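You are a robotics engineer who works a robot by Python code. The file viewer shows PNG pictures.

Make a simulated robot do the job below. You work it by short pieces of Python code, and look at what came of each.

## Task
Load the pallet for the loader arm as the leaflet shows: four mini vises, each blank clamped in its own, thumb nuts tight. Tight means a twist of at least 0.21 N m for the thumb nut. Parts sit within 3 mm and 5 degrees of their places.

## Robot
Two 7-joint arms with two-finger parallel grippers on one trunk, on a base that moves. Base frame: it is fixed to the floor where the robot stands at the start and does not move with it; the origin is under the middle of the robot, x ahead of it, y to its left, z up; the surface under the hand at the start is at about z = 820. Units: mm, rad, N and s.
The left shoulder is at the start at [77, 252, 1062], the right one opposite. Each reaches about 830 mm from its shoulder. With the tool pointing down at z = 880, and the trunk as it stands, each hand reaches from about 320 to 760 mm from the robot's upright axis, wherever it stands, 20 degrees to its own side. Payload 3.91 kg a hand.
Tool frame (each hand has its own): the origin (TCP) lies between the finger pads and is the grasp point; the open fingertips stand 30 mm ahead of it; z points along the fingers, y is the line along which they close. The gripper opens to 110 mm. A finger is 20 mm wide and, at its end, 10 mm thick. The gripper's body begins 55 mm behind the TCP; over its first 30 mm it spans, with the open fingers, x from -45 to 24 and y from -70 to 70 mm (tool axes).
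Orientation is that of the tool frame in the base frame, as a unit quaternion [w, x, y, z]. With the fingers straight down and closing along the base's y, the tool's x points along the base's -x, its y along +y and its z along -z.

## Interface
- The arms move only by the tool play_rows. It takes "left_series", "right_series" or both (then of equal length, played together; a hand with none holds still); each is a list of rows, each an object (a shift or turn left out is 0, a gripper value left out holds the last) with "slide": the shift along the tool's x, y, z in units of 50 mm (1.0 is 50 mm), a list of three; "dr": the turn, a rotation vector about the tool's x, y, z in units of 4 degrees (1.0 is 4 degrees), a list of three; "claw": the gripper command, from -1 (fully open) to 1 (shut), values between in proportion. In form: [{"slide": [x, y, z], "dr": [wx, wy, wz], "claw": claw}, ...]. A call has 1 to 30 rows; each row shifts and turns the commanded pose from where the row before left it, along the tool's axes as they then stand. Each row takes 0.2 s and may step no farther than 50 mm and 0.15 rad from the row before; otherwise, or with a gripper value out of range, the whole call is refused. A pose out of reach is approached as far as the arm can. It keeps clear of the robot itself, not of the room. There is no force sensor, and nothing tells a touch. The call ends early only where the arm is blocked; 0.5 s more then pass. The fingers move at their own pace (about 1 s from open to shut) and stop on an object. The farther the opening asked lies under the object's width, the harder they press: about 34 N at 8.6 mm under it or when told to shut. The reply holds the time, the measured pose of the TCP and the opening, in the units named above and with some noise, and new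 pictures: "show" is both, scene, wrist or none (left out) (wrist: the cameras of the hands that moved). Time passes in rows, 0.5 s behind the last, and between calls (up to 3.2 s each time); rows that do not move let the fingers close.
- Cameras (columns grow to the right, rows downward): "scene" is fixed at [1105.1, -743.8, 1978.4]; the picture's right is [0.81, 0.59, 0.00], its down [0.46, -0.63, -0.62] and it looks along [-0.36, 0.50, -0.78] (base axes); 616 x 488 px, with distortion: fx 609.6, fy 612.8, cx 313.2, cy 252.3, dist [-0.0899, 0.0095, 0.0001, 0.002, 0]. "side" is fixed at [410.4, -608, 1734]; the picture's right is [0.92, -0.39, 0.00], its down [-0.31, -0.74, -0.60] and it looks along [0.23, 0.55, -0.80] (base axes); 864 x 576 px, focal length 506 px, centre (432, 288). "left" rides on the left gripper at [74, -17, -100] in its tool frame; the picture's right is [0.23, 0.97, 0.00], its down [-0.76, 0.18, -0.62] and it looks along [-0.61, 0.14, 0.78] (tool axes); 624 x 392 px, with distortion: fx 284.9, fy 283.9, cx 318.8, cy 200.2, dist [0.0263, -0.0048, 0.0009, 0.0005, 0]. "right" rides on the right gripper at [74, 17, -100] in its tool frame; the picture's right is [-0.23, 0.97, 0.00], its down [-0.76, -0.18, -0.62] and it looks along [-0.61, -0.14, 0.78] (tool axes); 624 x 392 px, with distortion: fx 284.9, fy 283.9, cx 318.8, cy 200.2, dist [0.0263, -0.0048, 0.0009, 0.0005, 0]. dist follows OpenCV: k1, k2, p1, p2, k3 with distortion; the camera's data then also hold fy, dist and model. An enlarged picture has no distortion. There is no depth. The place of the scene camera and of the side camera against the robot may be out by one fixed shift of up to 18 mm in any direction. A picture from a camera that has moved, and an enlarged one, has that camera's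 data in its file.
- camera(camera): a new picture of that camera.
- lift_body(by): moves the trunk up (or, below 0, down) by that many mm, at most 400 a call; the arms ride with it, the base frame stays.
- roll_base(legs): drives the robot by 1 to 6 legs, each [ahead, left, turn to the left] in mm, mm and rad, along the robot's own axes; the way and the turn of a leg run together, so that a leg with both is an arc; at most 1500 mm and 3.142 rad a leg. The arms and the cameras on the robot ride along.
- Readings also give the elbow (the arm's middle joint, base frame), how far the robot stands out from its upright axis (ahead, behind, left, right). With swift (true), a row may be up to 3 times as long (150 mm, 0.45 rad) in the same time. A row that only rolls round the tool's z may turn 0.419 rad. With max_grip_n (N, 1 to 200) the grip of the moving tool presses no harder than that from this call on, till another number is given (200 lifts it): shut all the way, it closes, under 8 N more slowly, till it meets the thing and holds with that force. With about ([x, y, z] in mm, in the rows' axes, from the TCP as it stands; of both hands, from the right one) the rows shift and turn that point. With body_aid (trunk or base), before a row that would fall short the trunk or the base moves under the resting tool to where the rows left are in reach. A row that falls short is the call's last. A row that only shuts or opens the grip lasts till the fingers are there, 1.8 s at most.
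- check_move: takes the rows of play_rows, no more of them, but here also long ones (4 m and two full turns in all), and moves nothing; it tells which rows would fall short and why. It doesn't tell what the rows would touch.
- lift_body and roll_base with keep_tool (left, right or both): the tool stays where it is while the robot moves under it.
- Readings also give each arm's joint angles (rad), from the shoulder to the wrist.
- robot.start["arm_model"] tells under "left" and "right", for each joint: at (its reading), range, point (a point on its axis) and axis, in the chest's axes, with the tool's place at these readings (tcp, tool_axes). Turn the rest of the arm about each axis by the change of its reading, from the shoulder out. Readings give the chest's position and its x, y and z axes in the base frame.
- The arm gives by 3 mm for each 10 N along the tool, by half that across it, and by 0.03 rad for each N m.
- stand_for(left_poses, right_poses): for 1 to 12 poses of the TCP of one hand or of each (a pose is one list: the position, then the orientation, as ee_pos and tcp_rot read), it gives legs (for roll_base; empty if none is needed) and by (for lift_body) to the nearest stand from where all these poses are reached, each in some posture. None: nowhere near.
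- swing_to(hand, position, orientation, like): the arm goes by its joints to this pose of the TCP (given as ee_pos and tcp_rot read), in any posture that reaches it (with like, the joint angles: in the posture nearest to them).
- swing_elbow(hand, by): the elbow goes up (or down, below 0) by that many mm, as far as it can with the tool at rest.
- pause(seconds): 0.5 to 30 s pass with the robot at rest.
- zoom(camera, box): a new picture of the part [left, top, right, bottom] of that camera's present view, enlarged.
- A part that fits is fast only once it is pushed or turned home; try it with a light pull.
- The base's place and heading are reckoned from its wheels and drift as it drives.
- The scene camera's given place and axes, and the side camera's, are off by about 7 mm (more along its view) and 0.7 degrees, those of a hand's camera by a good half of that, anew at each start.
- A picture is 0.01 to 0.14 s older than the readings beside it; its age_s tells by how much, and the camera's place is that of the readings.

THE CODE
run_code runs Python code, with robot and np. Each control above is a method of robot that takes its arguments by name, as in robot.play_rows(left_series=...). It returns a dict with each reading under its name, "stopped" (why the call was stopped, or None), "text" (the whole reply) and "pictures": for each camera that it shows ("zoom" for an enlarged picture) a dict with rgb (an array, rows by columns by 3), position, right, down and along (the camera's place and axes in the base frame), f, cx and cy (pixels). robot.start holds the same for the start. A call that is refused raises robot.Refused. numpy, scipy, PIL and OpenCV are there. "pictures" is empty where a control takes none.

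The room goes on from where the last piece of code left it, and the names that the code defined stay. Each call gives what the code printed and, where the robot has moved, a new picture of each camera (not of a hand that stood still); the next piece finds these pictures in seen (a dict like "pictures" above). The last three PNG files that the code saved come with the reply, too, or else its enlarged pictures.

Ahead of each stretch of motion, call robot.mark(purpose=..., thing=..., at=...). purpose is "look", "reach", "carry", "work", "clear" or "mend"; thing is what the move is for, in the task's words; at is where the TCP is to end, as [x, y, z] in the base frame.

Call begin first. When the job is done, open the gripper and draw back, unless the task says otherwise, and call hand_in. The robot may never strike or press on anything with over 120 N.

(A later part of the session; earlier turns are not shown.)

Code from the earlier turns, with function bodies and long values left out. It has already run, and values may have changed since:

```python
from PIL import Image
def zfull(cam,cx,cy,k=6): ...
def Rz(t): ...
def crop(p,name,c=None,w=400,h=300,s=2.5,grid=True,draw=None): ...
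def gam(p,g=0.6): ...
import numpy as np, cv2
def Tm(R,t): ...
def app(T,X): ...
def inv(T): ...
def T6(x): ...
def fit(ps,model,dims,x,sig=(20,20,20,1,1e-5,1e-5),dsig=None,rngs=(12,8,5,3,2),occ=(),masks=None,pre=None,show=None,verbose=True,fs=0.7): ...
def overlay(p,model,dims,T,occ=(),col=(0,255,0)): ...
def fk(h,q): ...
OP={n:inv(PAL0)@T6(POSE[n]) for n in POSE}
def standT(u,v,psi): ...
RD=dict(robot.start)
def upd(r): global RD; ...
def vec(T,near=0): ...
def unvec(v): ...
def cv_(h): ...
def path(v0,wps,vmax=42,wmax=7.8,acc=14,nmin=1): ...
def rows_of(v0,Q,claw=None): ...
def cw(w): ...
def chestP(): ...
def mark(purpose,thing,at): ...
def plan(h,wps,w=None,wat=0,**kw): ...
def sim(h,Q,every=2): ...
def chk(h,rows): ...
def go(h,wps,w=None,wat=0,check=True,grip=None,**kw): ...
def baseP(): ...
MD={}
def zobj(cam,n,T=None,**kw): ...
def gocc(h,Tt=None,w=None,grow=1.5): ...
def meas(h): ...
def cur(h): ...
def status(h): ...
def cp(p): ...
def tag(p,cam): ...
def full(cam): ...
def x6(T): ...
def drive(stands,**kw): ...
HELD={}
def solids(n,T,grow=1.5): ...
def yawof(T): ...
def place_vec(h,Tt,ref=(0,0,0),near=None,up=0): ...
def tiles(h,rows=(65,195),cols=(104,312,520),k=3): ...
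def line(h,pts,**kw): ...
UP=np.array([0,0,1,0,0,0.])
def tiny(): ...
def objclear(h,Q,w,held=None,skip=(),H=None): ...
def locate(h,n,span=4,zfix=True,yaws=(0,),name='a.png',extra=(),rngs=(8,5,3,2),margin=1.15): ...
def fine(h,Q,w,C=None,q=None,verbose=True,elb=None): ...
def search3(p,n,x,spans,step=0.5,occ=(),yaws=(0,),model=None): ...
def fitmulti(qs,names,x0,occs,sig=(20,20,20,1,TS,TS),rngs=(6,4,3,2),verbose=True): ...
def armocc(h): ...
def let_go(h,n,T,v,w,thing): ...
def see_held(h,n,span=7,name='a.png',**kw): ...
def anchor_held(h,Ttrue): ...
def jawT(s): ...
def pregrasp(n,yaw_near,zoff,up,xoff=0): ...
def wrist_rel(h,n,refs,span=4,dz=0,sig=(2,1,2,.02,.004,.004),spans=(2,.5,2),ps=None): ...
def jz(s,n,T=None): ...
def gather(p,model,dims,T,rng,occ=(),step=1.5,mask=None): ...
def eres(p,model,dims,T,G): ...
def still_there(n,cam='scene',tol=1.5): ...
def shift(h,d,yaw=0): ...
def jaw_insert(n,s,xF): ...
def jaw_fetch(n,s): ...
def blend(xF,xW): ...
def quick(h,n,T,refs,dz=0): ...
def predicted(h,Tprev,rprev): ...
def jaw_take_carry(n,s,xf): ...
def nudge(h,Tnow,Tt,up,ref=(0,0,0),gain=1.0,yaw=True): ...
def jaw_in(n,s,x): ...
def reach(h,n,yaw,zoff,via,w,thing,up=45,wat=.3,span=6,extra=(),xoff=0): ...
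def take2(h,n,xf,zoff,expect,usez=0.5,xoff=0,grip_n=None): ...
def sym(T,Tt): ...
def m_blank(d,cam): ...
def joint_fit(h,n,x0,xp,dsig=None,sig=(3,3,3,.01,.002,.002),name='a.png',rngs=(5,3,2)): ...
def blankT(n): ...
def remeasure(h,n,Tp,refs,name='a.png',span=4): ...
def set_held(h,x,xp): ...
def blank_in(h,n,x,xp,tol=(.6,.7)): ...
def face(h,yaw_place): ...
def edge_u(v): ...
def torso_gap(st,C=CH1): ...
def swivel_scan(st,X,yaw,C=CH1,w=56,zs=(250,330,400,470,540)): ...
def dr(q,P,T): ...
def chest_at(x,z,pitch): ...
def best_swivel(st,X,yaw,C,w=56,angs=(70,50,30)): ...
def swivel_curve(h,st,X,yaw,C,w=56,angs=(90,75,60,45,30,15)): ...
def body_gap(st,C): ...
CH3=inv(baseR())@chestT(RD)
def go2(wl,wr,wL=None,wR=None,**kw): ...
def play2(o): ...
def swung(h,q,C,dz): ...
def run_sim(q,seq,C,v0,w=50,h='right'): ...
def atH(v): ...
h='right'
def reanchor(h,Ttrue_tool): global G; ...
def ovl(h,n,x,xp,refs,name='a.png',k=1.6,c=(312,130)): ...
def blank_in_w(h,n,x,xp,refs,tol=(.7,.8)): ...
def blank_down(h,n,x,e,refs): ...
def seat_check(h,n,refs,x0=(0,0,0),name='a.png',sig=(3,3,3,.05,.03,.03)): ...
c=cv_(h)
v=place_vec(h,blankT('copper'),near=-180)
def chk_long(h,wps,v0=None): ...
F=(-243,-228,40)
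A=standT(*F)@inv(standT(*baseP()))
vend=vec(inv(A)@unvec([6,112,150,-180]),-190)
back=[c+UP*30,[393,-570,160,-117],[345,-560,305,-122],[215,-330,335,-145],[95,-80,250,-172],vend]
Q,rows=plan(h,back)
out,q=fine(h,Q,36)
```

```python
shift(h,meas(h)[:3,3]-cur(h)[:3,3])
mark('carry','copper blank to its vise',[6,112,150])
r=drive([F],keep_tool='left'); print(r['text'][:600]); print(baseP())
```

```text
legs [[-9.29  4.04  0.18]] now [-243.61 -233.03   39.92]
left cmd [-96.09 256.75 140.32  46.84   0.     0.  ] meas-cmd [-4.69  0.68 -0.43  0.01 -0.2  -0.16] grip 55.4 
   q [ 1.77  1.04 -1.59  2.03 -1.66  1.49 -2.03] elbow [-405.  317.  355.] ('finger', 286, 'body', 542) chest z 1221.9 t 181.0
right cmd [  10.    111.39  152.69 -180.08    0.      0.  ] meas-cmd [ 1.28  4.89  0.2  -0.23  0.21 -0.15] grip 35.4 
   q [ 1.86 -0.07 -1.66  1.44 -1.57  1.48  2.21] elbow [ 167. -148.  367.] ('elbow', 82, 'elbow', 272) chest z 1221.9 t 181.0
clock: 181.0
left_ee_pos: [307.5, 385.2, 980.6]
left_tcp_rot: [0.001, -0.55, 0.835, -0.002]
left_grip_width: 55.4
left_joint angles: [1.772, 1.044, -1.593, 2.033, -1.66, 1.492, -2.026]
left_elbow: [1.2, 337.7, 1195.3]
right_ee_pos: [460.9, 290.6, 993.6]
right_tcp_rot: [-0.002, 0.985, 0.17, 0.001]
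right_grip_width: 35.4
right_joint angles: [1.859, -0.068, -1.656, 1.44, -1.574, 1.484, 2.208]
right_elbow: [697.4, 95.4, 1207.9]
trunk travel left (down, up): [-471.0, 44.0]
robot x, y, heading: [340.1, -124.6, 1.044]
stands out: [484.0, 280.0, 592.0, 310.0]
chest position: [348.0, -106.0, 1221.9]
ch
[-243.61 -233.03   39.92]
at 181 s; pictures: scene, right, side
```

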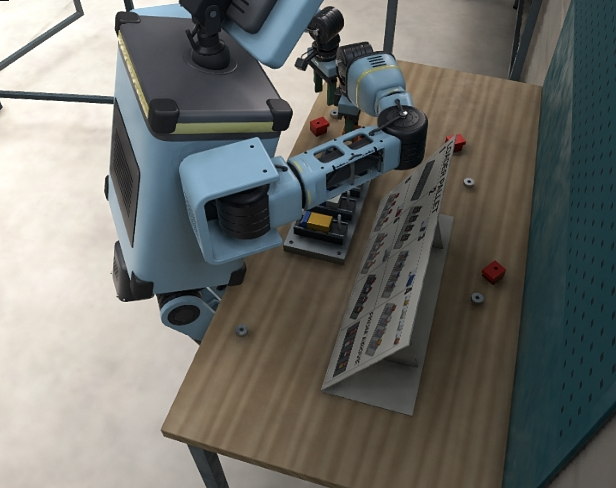

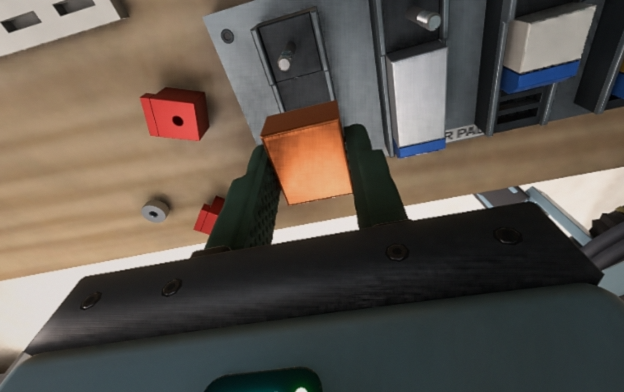

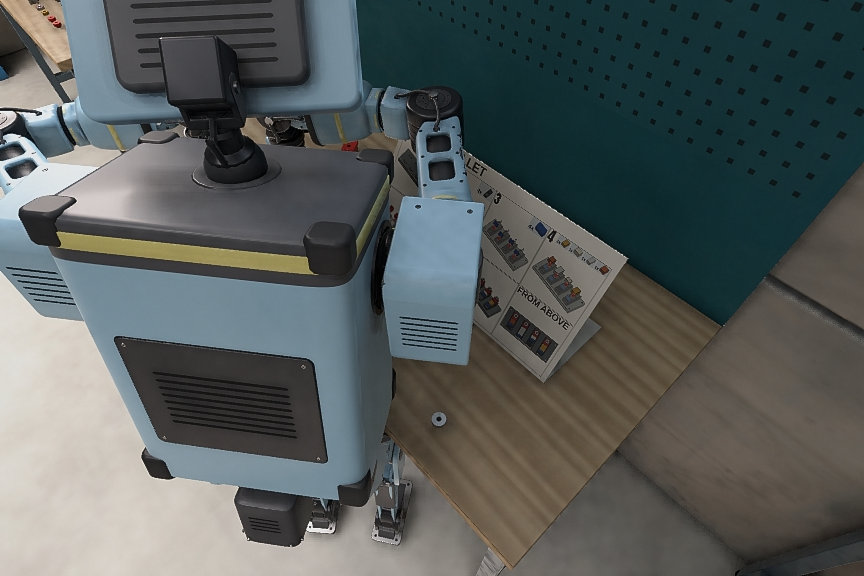

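```python
shift(h,meas(h)[:3,3]-cur(h)[:3,3])
n='copper'; RF=['vise4','vise1','alu','jaw2','vise3','white','jaw1','pal']
x,xp=wrist_rel(h,n,RF,span=9)
Tt_=cur(h).copy(); Tt_[:3,3]=app(inv(T6(xp)),cur(h)[:3,3]); reanchor(h,Tt_); print(body_gap(baseP(),CH3))
v=place_vec(h,blankT(n),near=-180); print(v)
wps=[v+np.r_[4,0,55,0,0,0],v+np.r_[3,0,15,0,0,0]]
Q,rows=plan(h,wps); objclear(h,Q,35.4,held=n); sim(h,Q); print(chk(h,rows)); r=chk_long(h,[v+UP*15,v-UP*4])
ovl(h,n,x,xp*0,RF)
```

```text
held copper [-1.25 -0.11 41.69] yaw -0.0 tilt [ 0.12 -0.1 ] score 76 105
  wrist copper [ 10.06 115.82 110.  ] [-0.49  0.04 -0.12] shift [0.75 0.65 1.04] [0.41 0.08 0.03]
 G shift [ 0.01 -0.52 -1.2 ] base [-243.59 -233.55   39.92]
28.554153612361603
[   5.39  123.54   65.39 -180.06    0.      0.  ]
 gaps [(4.1, 'jaw3'), (6.2, 'vise4'), (29.9, 'alu'), (32.0, 'vise1')] leaflet 118
 sim: leaflet ('elbow', 67) wall ('elbow', 275) max err 0.0 end q [ 1.75 -0.11 -1.74  1.35 -1.66  1.39  2.17] elbow [ 154. -142.  329.]
True
every row is in reach
at 181 s; pictures: scene, side, a.png
```

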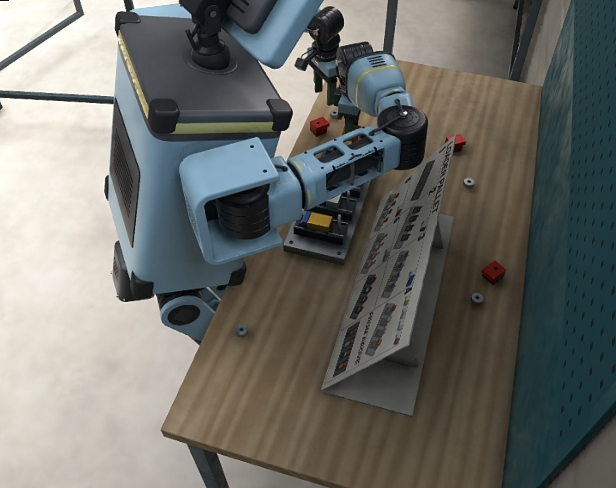

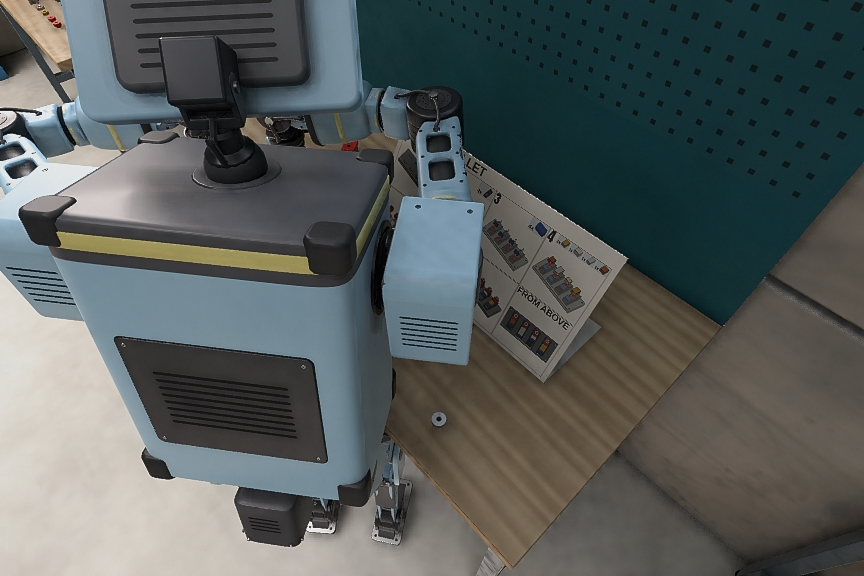

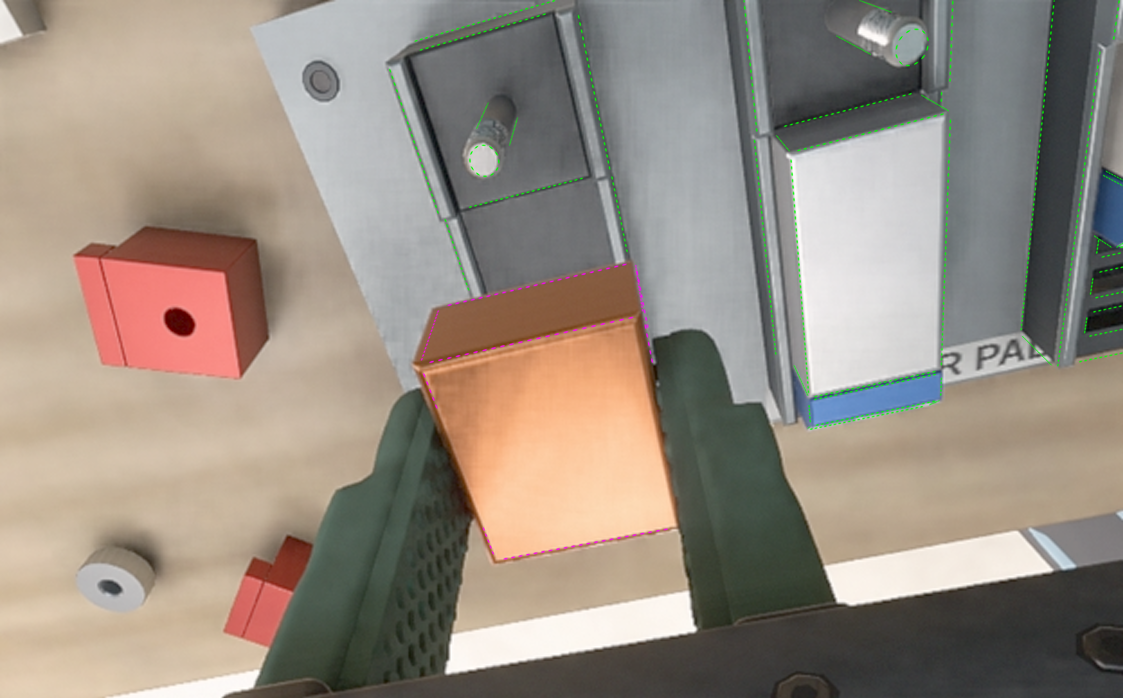

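```python
Hbad=HELD[h].copy()
Hg=Hbad.copy(); Hg[:3,3]=[-0.32,-0.11,39.09]
pz=zobj(h,n,cur(h)@Hg,margin=1.15,kmax=4.5); qz=cp(pz); occ=gocc(h)
ims=[]
for z0,x0_ in [(37.5,0.3),(39.1,-0.3),(41.7,-1.25)]:
    Hh=Hg.copy(); Hh[0,3]=x0_; Hh[2,3]=z0
    xx,_=fit([qz],*MD[n],x6(cur(h)@Hh),sig=(2,1,2,.02,.004,.004),rngs=(4,3,2),occ=occ); print((inv(cur(h))@T6(xx))[:3,3])
    ims.append(crop(gam(qz),None,c=(312,194),w=420,h=388,s=1.3,grid=False,draw=overlay(qz,*MD[n],cur(h)@Hh,occ))[0])
Image.fromarray(np.hstack(ims)).save('a.png')
```

```text
fit [ 11.36 116.2  112.92] [-0.96  0.16 -0.07]  | [(108, 0.39)]
[ 0.07 -0.45 38.77]
  fit [ 10.79 115.91 111.91] [-0.15  0.23 -0.1 ]  | [(100, 0.27)]
[-0.51 -0.15 39.79]
  fit [ 10.1  115.87 110.09] [-0.07  0.22 -0.18]  | [(104, 0.2)]
[-1.19 -0.12 41.6 ]
at 181 s; pictures: a.png
```

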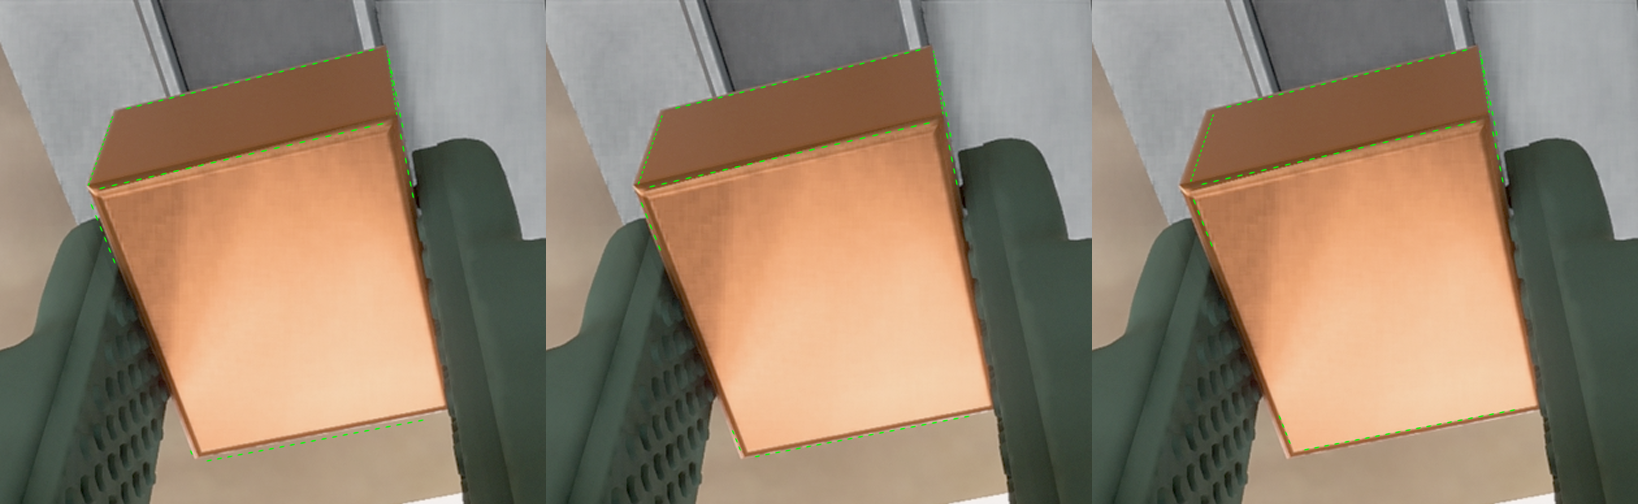

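```python
HELD[h]=Hg.copy(); HELD[h][:3,3]=[-0.2,-0.2,39.0]; HELD[h][:3,:3]=np.diag(np.sign(np.diag(Hg[:3,:3])))@np.eye(3); print(HELD[h])
HFIX={h:HELD[h].copy()}
def rel(h,n,refs,span=3,x0=None):
    "true pose of the held part: its fixed place in the hand, and the hand against known things"
    HELD[h]=HFIX[h].copy(); Tb=cur(h)@HELD[h]; occ=gocc(h)+solids(n,Tb); s0=np.zeros(6)
    if x0 is not None: s0[:3]=x0
    if span:
        r=refs[0]; xr=x6(OP[r]); xr[:3]+=s0[:3]; q=cp(tag(zfull(h,312,130,1.3),h)); s0[:3]=(search3(q,r,xr,(span,span,2),0.6,occ)-x6(OP[r]))[:3]
    xp=fitmulti([cp(p) for p in tiles(h)],refs,s0,occ,sig=(20,20,20,1,.001,.001),rngs=(7,5,3,2),verbose=False)
    x=x6(inv(T6(xp))@Tb); x[4:]=0; print('  rel',n,x[:3],round(np.degrees(x[3]),2),'shift',xp[:3],round(np.degrees(xp[3]),2)); return x,xp
v=place_vec(h,blankT(n),near=-180); print(v)
wps=[v+np.r_[3.5,0,55,0,0,0],v+np.r_[2.5,0,15,0,0,0]]
go(h,wps)
x,xp=rel(h,n,RF+['jaw3']); print(x[:3]-blankT(n)[:3,3])
ovl(h,n,x,xp,RF+['jaw3'])
```

```text
[[ 1.   0.   0.  -0.2]
 [ 0.  -1.   0.  -0.2]
 [ 0.   0.  -1.  39. ]
 [ 0.   0.   0.   1. ]]
[   4.34  123.45   62.7  -180.06    0.      0.  ]
right cmd [   6.84  123.45   77.7  -180.06    0.      0.  ] meas-cmd [-0.25  1.34 -0.81 -0.25  0.19 -0.27] grip 35.4 
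   q [ 1.74 -0.11 -1.75  1.35 -1.67  1.38  2.18] elbow [ 151. -146.  323.] ('elbow', 67, 'elbow', 286) chest z 1221.9 t 182.1
  rel copper [  7.01 123.01  37.47] -0.47 shift [0.49 0.6  1.24] 0.41
[ 2.87 -0.65 13.77]
at 182 s; pictures: scene, right, side, a.png
```

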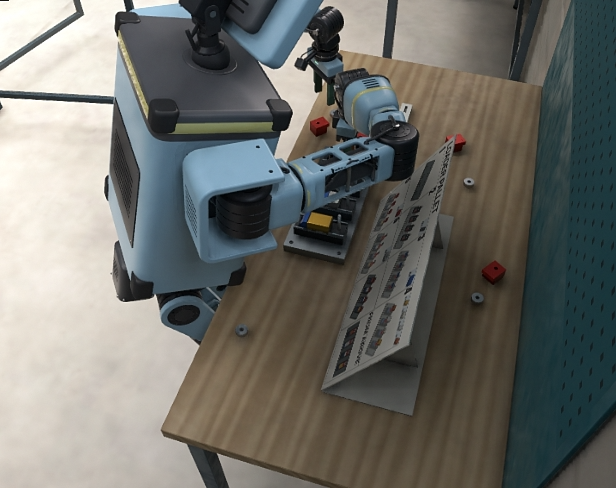

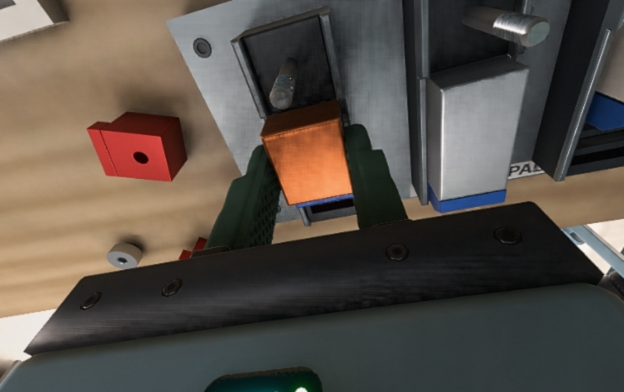

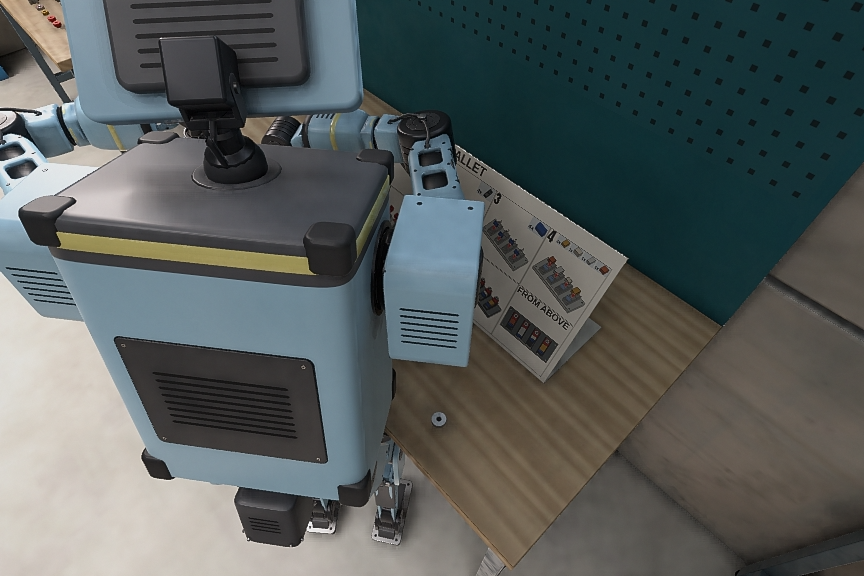

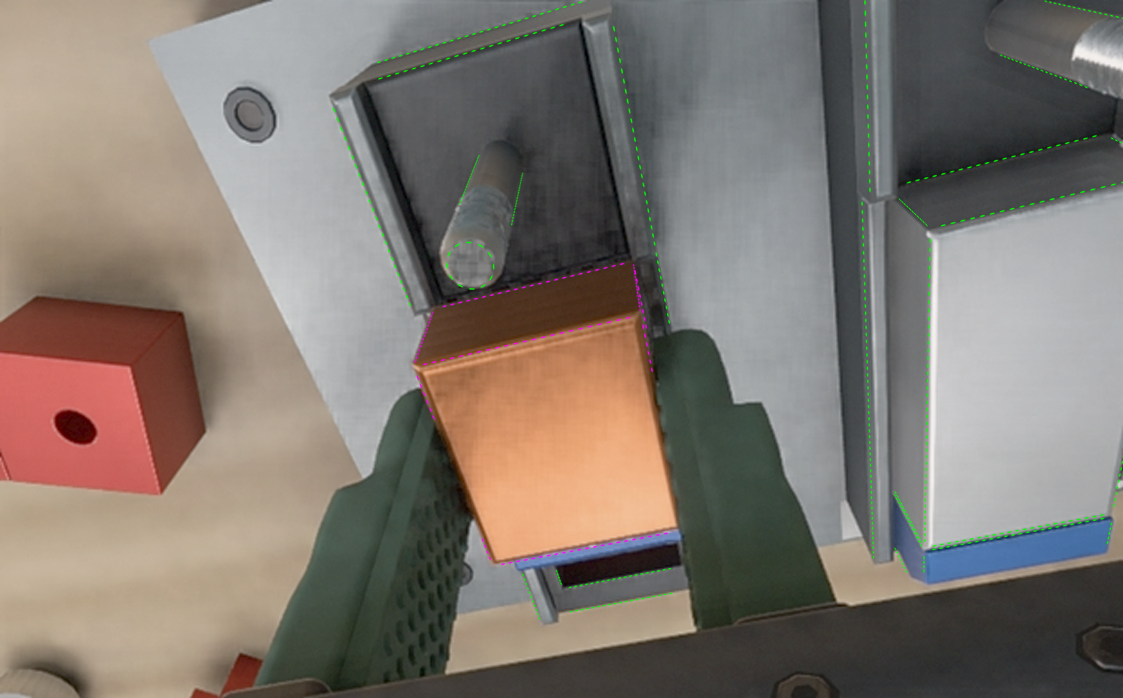

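```python
RF=RF+['jaw3']; Tt=blankT(n)
Tp=nudge(h,T6(x),Tt,7.0)
x,xp=rel(h,n,RF); e=x[:3]-Tt[:3,3]; print('error',e,'by readings',Tp[:3,3]-Tt[:3,3])
def down(h,n,Tt,x,e,refs,over=2.0):
    c=cv_(h); lat=np.r_[e[:2]*.7,0,0,0,0]; v=c-UP*(e[2]-0.3)-lat; r0=meas(h)[:3,3]
    line(h,[c-UP*z-lat for z in np.array((.2,.45,.7,.9,1))*(e[2]+over)])
    Tp=predicted(h,T6(x),r0); x,xp=rel(h,n,refs,span=3); e=x[:3]-Tt[:3,3]; print('  seat',e,'by readings',Tp[:3,3]-Tt[:3,3])
    return v,x,xp,e
if abs(e[0])<0.8 and abs(e[1])<1.0:
    v,x,xp,e=down(h,n,Tt,x,e,RF)
ovl(h,n,x,xp,RF)
```

```text
right cmd [   4.34  123.45   69.7  -179.65    0.      0.  ] meas-cmd [-0.77  0.94  0.89 -0.21  0.21 -0.15] grip 35.4 
   q [ 1.73 -0.12 -1.75  1.34 -1.67  1.38  2.17] elbow [ 149. -141.  325.] ('elbow', 68, 'elbow', 288) chest z 1221.9 t 183.1
  rel copper [  4.18 124.19  32.3 ] -0.01 shift [ 0.73 -0.56 -1.6 ] 0.36
error [0.04 0.54 8.6 ] by readings [-0.15 -1.04  7.47]
right cmd [   4.32  123.08   59.1  -179.65    0.      0.  ] meas-cmd [-0.78  2.4   3.89 -0.1  -0.15 -0.21] grip 35.4 
   q [ 1.72 -0.13 -1.76  1.32 -1.68  1.37  2.17] elbow [ 146. -138.  320.] ('elbow', 68, 'elbow', 291) chest z 1221.4 t 184.3
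  rel copper [  3.2  123.97  22.88] 0.07 shift [ 1.53 -0.71 -2.78] 0.28
  seat [-0.94  0.32 -0.82] by readings [0.   1.62 1.  ]
at 184 s; pictures: scene, right, side, a.png
```

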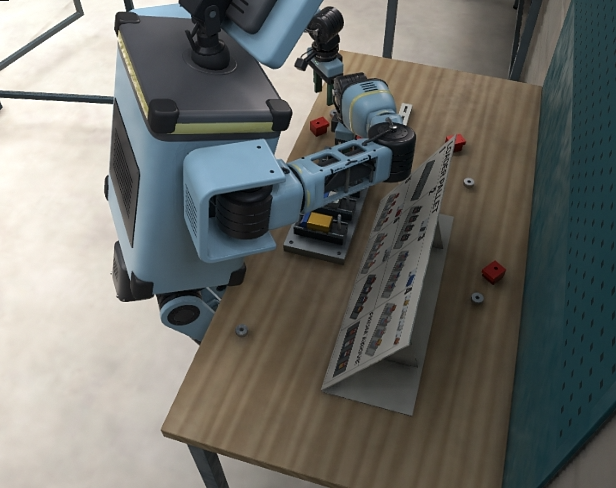

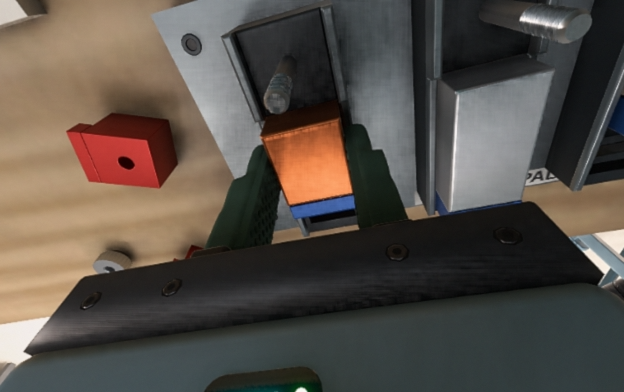

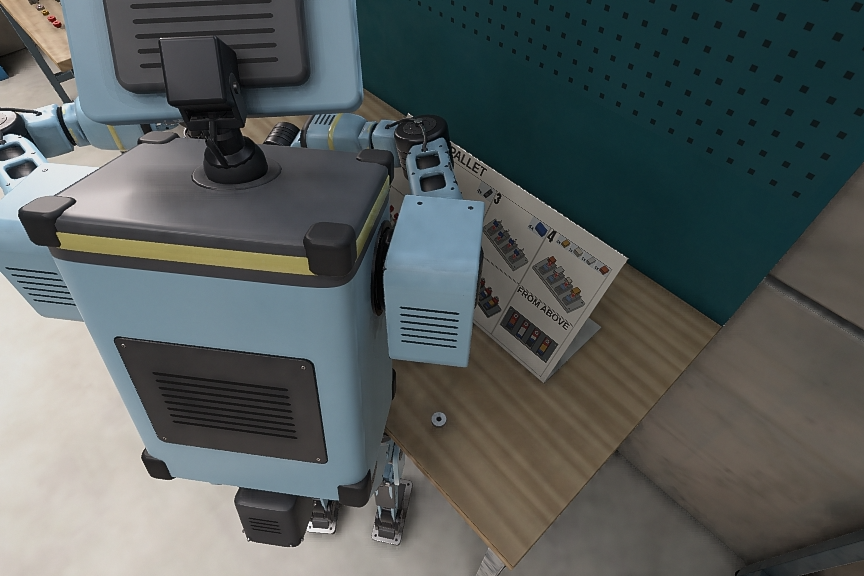

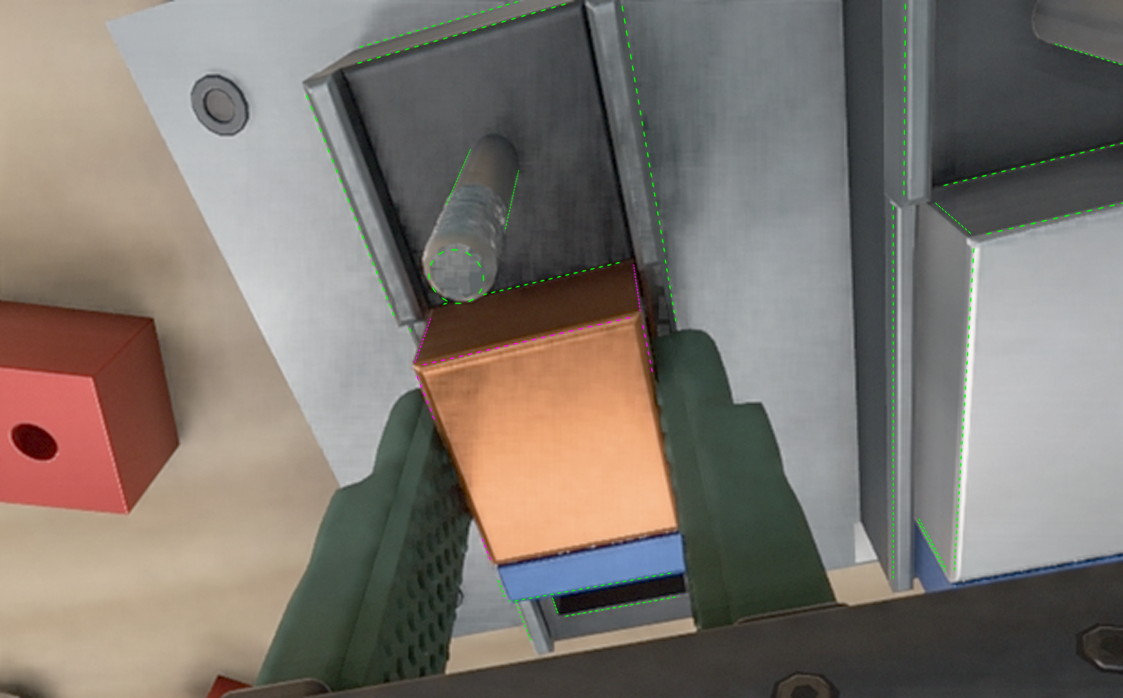

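```python
let_go(h,n,blankT(n)@Tm(np.eye(3),[-.4,0,0]),v,50,'copper blank')
x,xp=seat_check(h,n,RF,x0=(1.3,-.6,-1))
Tt_=cur(h).copy(); Tt_[:3,3]=app(inv(T6(xp)),cur(h)[:3,3]); print('true',Tt_[:3,3],'reading',meas(h)[:3,3],'belief',cur(h)[:3,3])
print([ (m,still_there(m)) for m in ['red4','nut4','red1','red3','nut3','nut1']])
```

```text
released copper 49.5
  fit [  4.26 124.01  24.33] [-0.34  0.71 -0.92]  | [(165, 0.2)]
  seat copper [0.53 0.35 0.63] shift [ 1.67 -0.76 -1.97]
true [  3.61 123.99  63.04] reading [  3.97 124.89  62.89] belief [  4.32 123.08  61.4 ]
  there? red4 [0.13 0.47] 216 249
  there? nut4 [ 0.14 -0.08] 88 105
  there? red1 [ 0.01 -0.03] 226 234
  there? red3 [ 1.9  -0.17] 136 142
  there? nut3 [-0.02 -0.1 ] 92 106
  there? nut1 [-0.03  0.11] 82 105
[('red4', True), ('nut4', True), ('red1', True), ('red3', np.False_), ('nut3', True), ('nut1', True)]
at 185 s; pictures: scene, right, side, a.png
```

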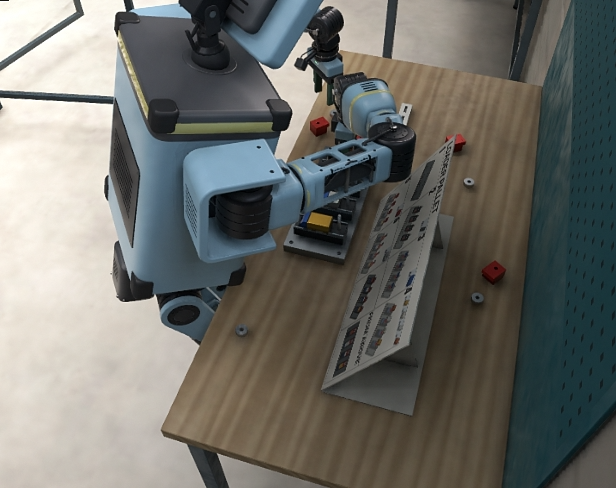

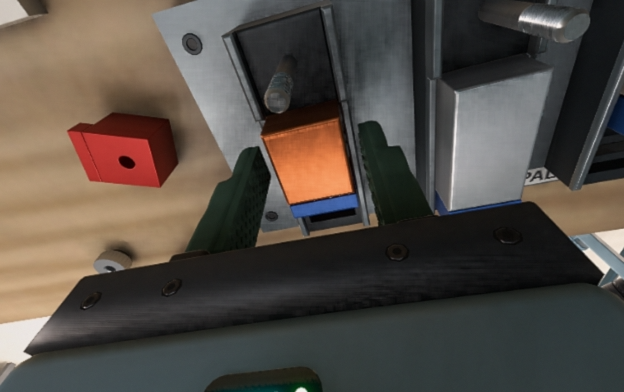

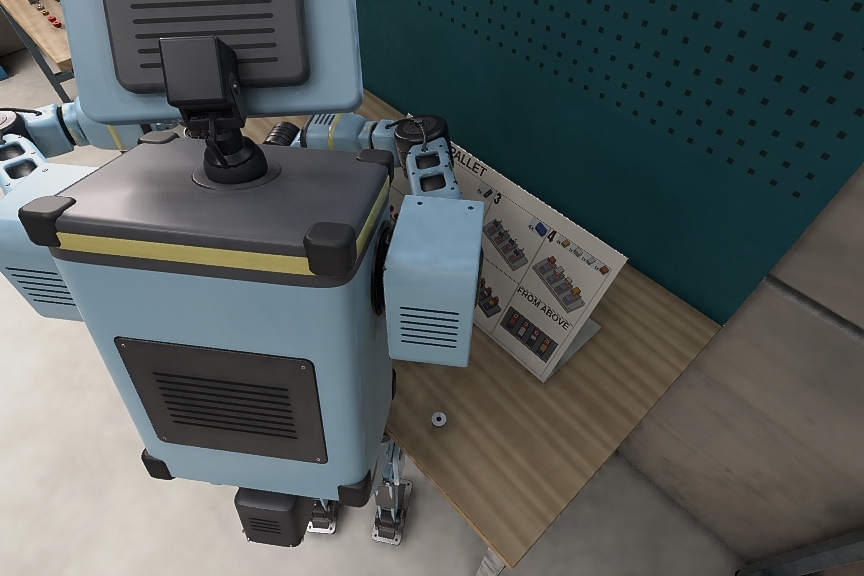

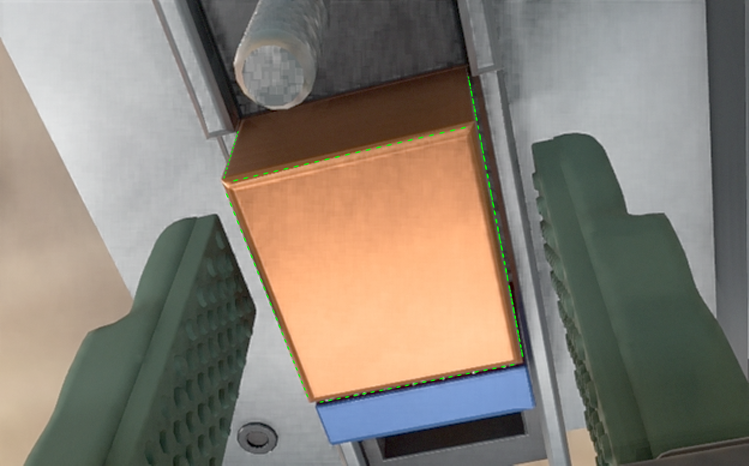

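```python
shift(h,meas(h)[:3,3]-cur(h)[:3,3]-np.array([.2,.5,0]))
def endgrip(n,yaw_near,zoff=52,xo=-5.6):
    T=OP[n]; y=np.degrees(yawof(T))+90; y=yaw_near+(y-yaw_near+90)%180-90
    return np.r_[app(T,[xo,0,zoff]),y,0,0]
g=endgrip('red4',-35); print(g)
c=cv_(h)
wps=[c+UP*65,[110,60,270,-135],[290,-70,325,-70],[405,-118,230,-37],g+UP*60]
Q,rows=plan(h,wps); print(len(rows)); objclear(h,Q,62); out,q=fine(h,Q,62); print(chk(h,rows[:30]))
out,q=fine(h,path(Q[-1],[g]),62,q=q)
for dz in (30,60):
    q1=swung(h,np.array(RD['right_joint angles']),chestP(),dz); run_sim(q1,[('dz%d'%dz,wps+[g])],chestP(),c,w=62)
tiny()
```

```text
[ 420.63 -122.15   31.03  -35.55    0.      0.  ]
27
 gaps [(12.3, 'copper'), (12.3, 'jaw3'), (15.8, 'vise4'), (19.6, 'vise1')] leaflet 42
 leaflet: hand [106. 119. 137. 141. 138. 133. 121. 108.  94.  80.  65.  52.  42.  41.  49.  61.  59.  50.  42.  48.  72.  97.  78.  68.  71.  71.  72.] 
          arm [ 73.  79.  93. 106. 114. 121. 125. 128. 129. 130. 130. 130. 130. 129. 127. 126. 124. 121. 115. 109. 100.  89.  76.  62.  48.  37.  32.] 
 wall 25.0 err 0.0 q [ 1.67  0.75 -1.51  1.22 -1.68  1.45 -1.35] elbow [ 276. -392.  323.]
True
 leaflet: hand [70. 66. 63. 62.] 
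          arm [26. 16.  8.  6.] 
 wall 25.0 err 0.0 q [ 1.58  0.7  -1.54  1.14 -1.71  1.34 -1.38] elbow [ 270. -381.  296.]
  dz30: rows 28 hand 41 arm 11 (end 11) wall 25 err 0.0 q [ 1.64  0.7  -1.65  1.14 -1.64  1.29 -1.37] elbow [ 273. -379.  308.]
  dz60: rows 28 hand 41 arm 19 (end 19) wall 25 err 0.0 q [ 1.69  0.7  -1.76  1.14 -1.57  1.24 -1.37] elbow [ 275. -375.  320.]
at 185 s; pictures: scene, side, z.png
```

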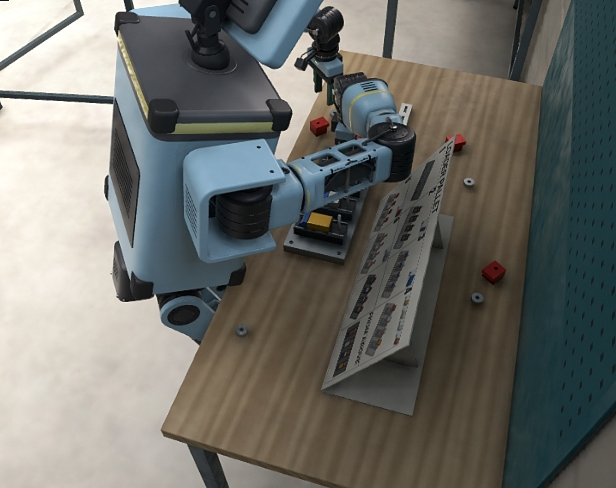

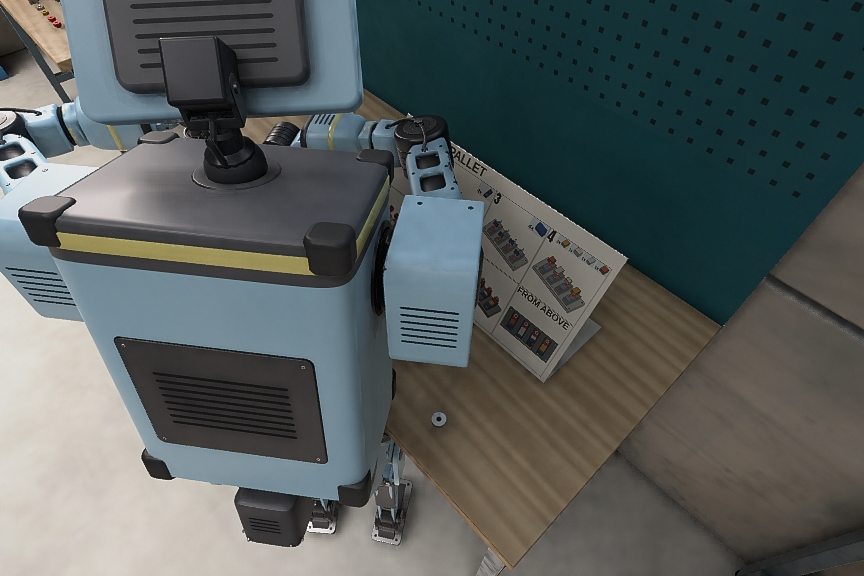

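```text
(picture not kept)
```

```python
L='left'; shift(L,meas(L)[:3,3]-cur(L)[:3,3]); print(cv_(L))
xl,xfl=locate(L,'red1',span=8,name='b.png',margin=1.5)
pl=full('left'); Image.fromarray(pl['rgb']).save('a.png')
```

```text
[-101.15  256.42  138.99   46.84    0.      0.  ]
  fit [-121.17  265.96  -22.49] [-131.84    0.11   -0.04]  | [(234, 0.24)]
  locate red1 z fixed [-1.02  4.46 -0.  ] 0.94  z free [-0.98  4.83 -1.52]
at 185 s; pictures: b.png, a.png
```

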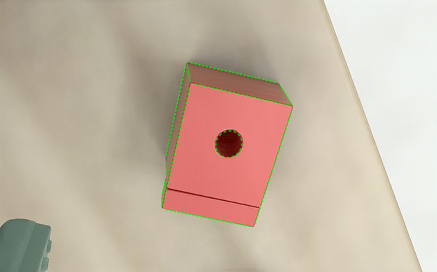

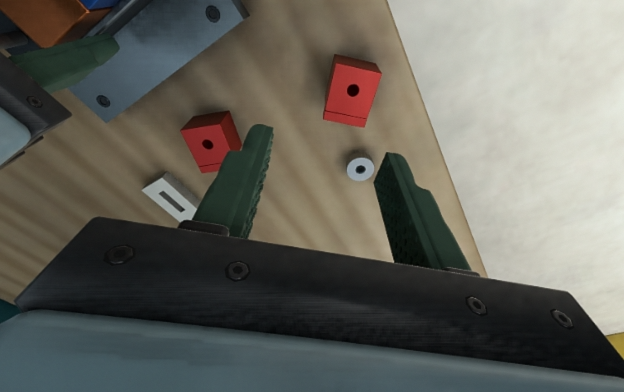

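```python
Tk=OP['red1']; d=Tk[:3,3]-xfl[:3]; d[2]*=.6; shift(L,d); OP['red1']=Tm(Rz(xfl[3]),Tk[:3,3])
gl=pregrasp('red1',47,44,0,-2); print(gl, cv_(L))
wr=[c+UP*65,[110,60,275,-135],[290,-70,330,-70],[405,-118,235,-37],g+UP*115]
wl=[gl+UP*45,gl]
o=go2(wl,wr,wL=54,wR=None)
Qr=o['right'][0]; o['right']=(Qr,rows_of(cv_('right'),Qr,[cw(62) if i>4 else None for i in range(len(Qr))]))
objclear(L,o['left'][0],54); objclear('right',Qr,62); out,q=fine('right',Qr,62); print(len(Qr))
mark('reach','red clamps',g)
play2(o)
x,xf=locate('right','red4',span=8,name='b.png',margin=1.5)
```

```text
[-118.85  262.62   23.03   48.16    0.      0.  ] [-100.17  251.58  139.9    46.84    0.      0.  ]
 gaps [(9.2, 'red1'), (40.0, 'pal'), (52.3, 'nut2'), (65.9, 'red2')] leaflet 275
 gaps [(12.3, 'copper'), (12.3, 'jaw3'), (15.7, 'vise4'), (19.6, 'vise1')] leaflet 47
 leaflet: hand [106. 119. 137. 142. 139. 135. 124. 111.  98.  84.  69.  56.  47.  46.  52.  64.  65.  56.  48.  48.  66.  93.  86.  74.  71.  71.] 
          arm [ 73.  79.  93. 106. 115. 122. 126. 129. 131. 132. 132. 132. 131. 130. 129. 127. 125. 123. 118. 111. 103.  92.  79.  69.  61.  57.] 
 wall 25.0 err 0.0 q [ 1.75  0.77 -1.48  1.26 -1.65  1.55 -1.33] elbow [ 279. -396.  345.]
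26
left cmd [-118.85  262.62   23.03   48.16    0.      0.  ] meas-cmd [-0.66  4.16 -1.24  0.18 -0.31 -0.2 ] grip 53.9 
   q [ 1.57  1.04 -1.7   1.93 -1.86  1.26 -2.05] elbow [-410.  312.  311.] ('finger', 275, 'body', 560) chest z 1221.2 t 190.8
right cmd [ 420.63 -122.15  146.03  -35.55    0.      0.  ] meas-cmd [-0.56 -1.92  0.36 -0.09  0.14 -0.46] grip 61.7 
   q [ 1.81  0.78 -1.58  1.29 -1.6   1.5  -1.32] elbow [ 278. -402.  358.] ('elbow', 32, 'wrist', 10) chest z 1221.2 t 190.8
  fit [ 426.33 -110.26  -23.1 ] [54.91  0.12  0.05]  | [(195, 0.4)]
  locate red4 z fixed [ 2.19  7.68 -0.  ] 0.37  z free [ 2.44  7.33 -2.13]
at 191 s; pictures: scene, right, left, side, b.png
```

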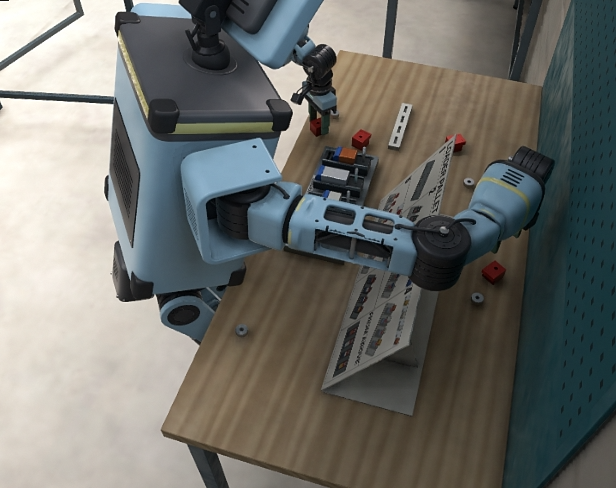

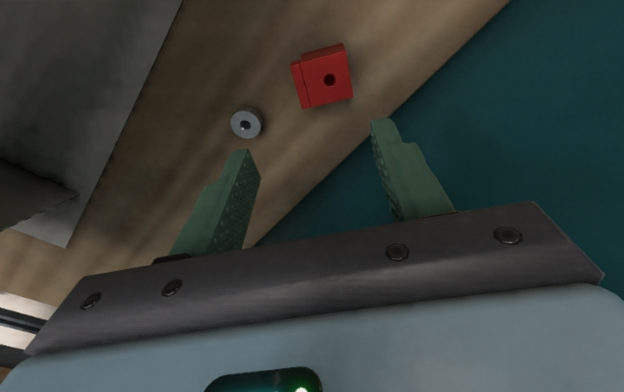

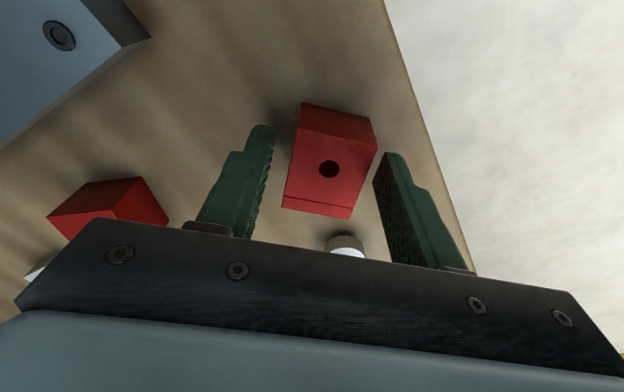

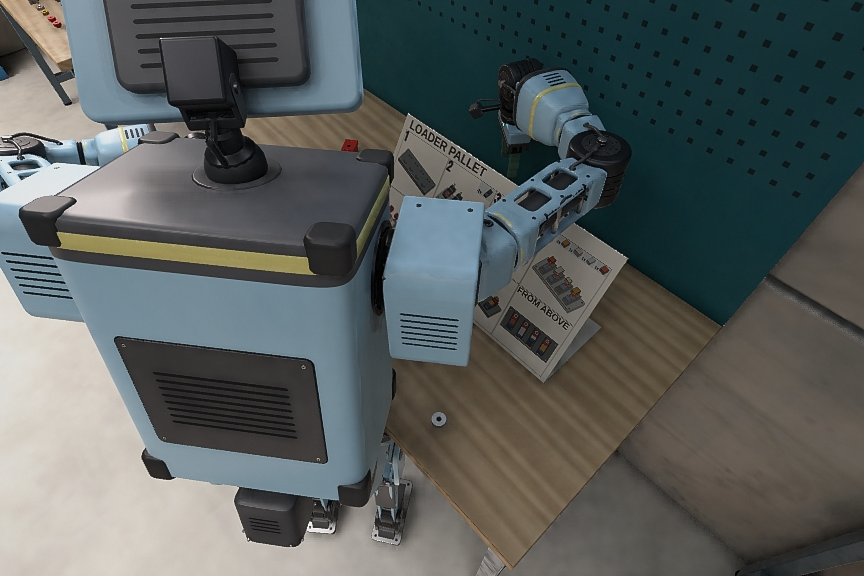

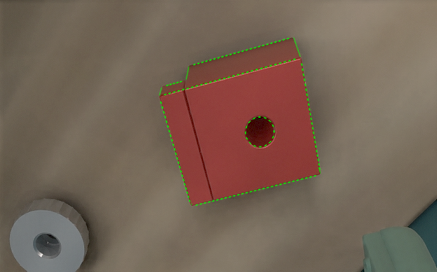

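```python
h='right'
Tk=OP['red4']; d=Tk[:3,3]-xf[:3]; d[2]*=.6; shift(h,d); OP['red4']=Tm(Rz(xf[3]),Tk[:3,3])
g=endgrip('red4',-35,zoff=51); print(g,cv_(h))
gn=np.r_[OP['nut4'][:2,3],13,-80,0,0]
for dz in (0,30,45,60,80):
    q1=swung(h,np.array(RD['right_joint angles']),chestP(),dz); print(dz,app(chestP(),fk(h,q1)[1][3]).round(),q1)
    qq=run_sim(q1,[('down',[g+UP*40,g])],chestP(),cv_(h),w=62)
    qq=run_sim(qq,[('to st3',[g+UP*50,[400,-118,235,-37],[290,-100,345,-55],[130,-115,280,-80],[45,-123,150,-90],[45,-123,78,-90]])],chestP(),g,w=44)
    qq=run_sim(qq,[('nut4',[[45,-123,150,-90],[130,-140,270,-85],[290,-180,325,-80],[385,-198,235,-80],gn+UP*60,gn])],chestP(),np.r_[45,-123,78,-90,0,0],w=45)
```

```text
[ 420.67 -122.17   30.03  -35.09    0.      0.  ] [ 418.19 -129.47  147.31  -35.55    0.      0.  ]
0 [ 280. -400.  357.] [ 1.81  0.78 -1.58  1.29 -1.6   1.5  -1.32]
  down: rows 6 hand 61 arm 9 (end 9) wall 25 err 0.0 q [ 1.62  0.7  -1.63  1.14 -1.65  1.3  -1.38] elbow [ 272. -379.  305.]
  to st3: rows 21 hand 53 arm 16 (end 28) wall 25 err 0.0 q [ 1.76  0.55 -1.86  2.31 -1.87  1.39  0.93] elbow [ 269. -325.  333.]
  nut4: rows 21 hand 39 arm 12 (end 12) wall 43 err 0.0 q [ 1.61  0.94 -1.71  1.44 -1.68  1.21 -0.52] elbow [ 270. -458.  314.]
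30 [ 280. -396.  387.] [ 1.95  0.77 -1.83  1.29 -1.46  1.39 -1.32]
  down: rows 6 hand 61 arm 28 (end 28) wall 25 err 0.0 q [ 1.75  0.69 -1.87  1.14 -1.5   1.19 -1.38] elbow [ 276. -371.  331.]
  to st3: rows 21 hand 53 arm 36 (end 68) wall 25 err 0.0 q [ 1.98  0.47 -2.07  2.31 -1.81  1.18  0.99] elbow [ 264. -301.  392.]
  nut4: rows 21 hand 39 arm 24 (end 24) wall 43 err 0.0 q [ 1.78  0.91 -1.96  1.44 -1.57  1.1  -0.51] elbow [ 275. -448.  341.]
45 [ 279. -392.  402.] [ 2.02  0.75 -1.96  1.29 -1.39  1.33 -1.33]
  down: rows 6 hand 61 arm 39 (end 39) wall 25 err 0.0 q [ 1.81  0.67 -1.98  1.14 -1.42  1.14 -1.39] elbow [ 277. -366.  344.]
  to st3: rows 21 hand 53 arm 43 (end 79) wall 25 err 0.0 q [ 2.06  0.42 -2.15  2.31 -1.79  1.09  1.02] elbow [ 258. -290.  417.]
  nut4: rows 21 hand 39 arm 24 (end 24) wall 43 err 0.0 q [ 1.84  0.89 -2.07  1.44 -1.51  1.05 -0.52] elbow [ 277. -441.  353.]
60 [ 277. -387.  417.] [ 2.09  0.72 -2.08  1.29 -1.31  1.27 -1.34]
  down: rows 6 hand 61 arm 40 (end 40) wall 25 err 0.0 q [ 1.86  0.65 -2.1   1.14 -1.33  1.09 -1.4 ] elbow [ 277. -359.  356.]
  to st3: rows 21 hand 53 arm 45 (end 91) wall 25 err 0.0 q [ 2.16  0.36 -2.25  2.31 -1.76  0.97  1.04] elbow [ 246. -274.  446.]
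  nut4: rows 21 hand 39 arm 26 (end 26) wall 43 err 0.0 q [ 1.91  0.87 -2.18  1.44 -1.45  1.   -0.52] elbow [ 278. -434.  366.]
80 [ 273. -377.  437.] [ 2.17  0.68 -2.24  1.29 -1.19  1.2  -1.37]
  down: rows 6 hand 61 arm 43 (end 43) wall 25 err 0.0 q [ 1.93  0.61 -2.25  1.14 -1.21  1.02 -1.42] elbow [ 276. -348.  372.]
  to st3: rows 21 hand 53 arm 47 (end 109) wall 25 err 0.0 q [ 2.29  0.24 -2.38  2.31 -1.72  0.79  1.08] elbow [ 221. -250.  487.]
  nut4: rows 21 hand 39 arm 27 (end 27) wall 43 err 0.0 q [ 1.97  0.84 -2.29  1.44 -1.39  0.94 -0.53] elbow [ 279. -425.  379.]
at 191 s; pictures: none, as the robot has not moved
```

```python
mark('reach','red clamp',g)
r=upd(robot.swing_elbow(hand='right',by=55)); print(r['stopped']); status(h)
x,xf=locate(h,'red4',span=4,name='b.png',margin=1.5)
qq=run_sim(np.array(RD['right_joint angles']),[('down',[g+UP*40,g])],chestP(),cv_(h),w=62)
xl,xfl=locate(L,'red1',span=3,name='a.png',margin=1.2)
```

```text
None
right cmd [ 418.19 -129.47  147.31  -35.55    0.      0.  ] meas-cmd [ 1.31  5.29 -1.21 -0.09  0.04 -0.41] grip 61.7 
   q [ 2.05  0.74 -2.01  1.28 -1.35  1.31 -1.33] elbow [ 279. -392.  411.] ('cam', 69, 'wrist', 11) chest z 1223.6 t 192.2
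  fit [ 424.62 -117.54  -21.52] [54.89  0.11  0.04]  | [(195, 0.39)]
  locate red4 z fixed [ 0.68  0.17 -0.  ] -0.03  z free [ 0.73  0.06 -0.55]
  down: rows 6 hand 61 arm 39 (end 39) wall 25 err 0.0 q [ 1.82  0.65 -2.03  1.13 -1.38  1.12 -1.4 ] elbow [ 276. -362.  350.]
  fit [-120.44  260.44  -21.38] [-132.02   -0.15    0.08]  | [(231, 0.39)]
  locate red1 z fixed [-0.31 -0.95 -0.  ] -0.14  z free [-0.25 -0.69 -0.41]
at 192 s; pictures: scene, side, b.png, a.png
```

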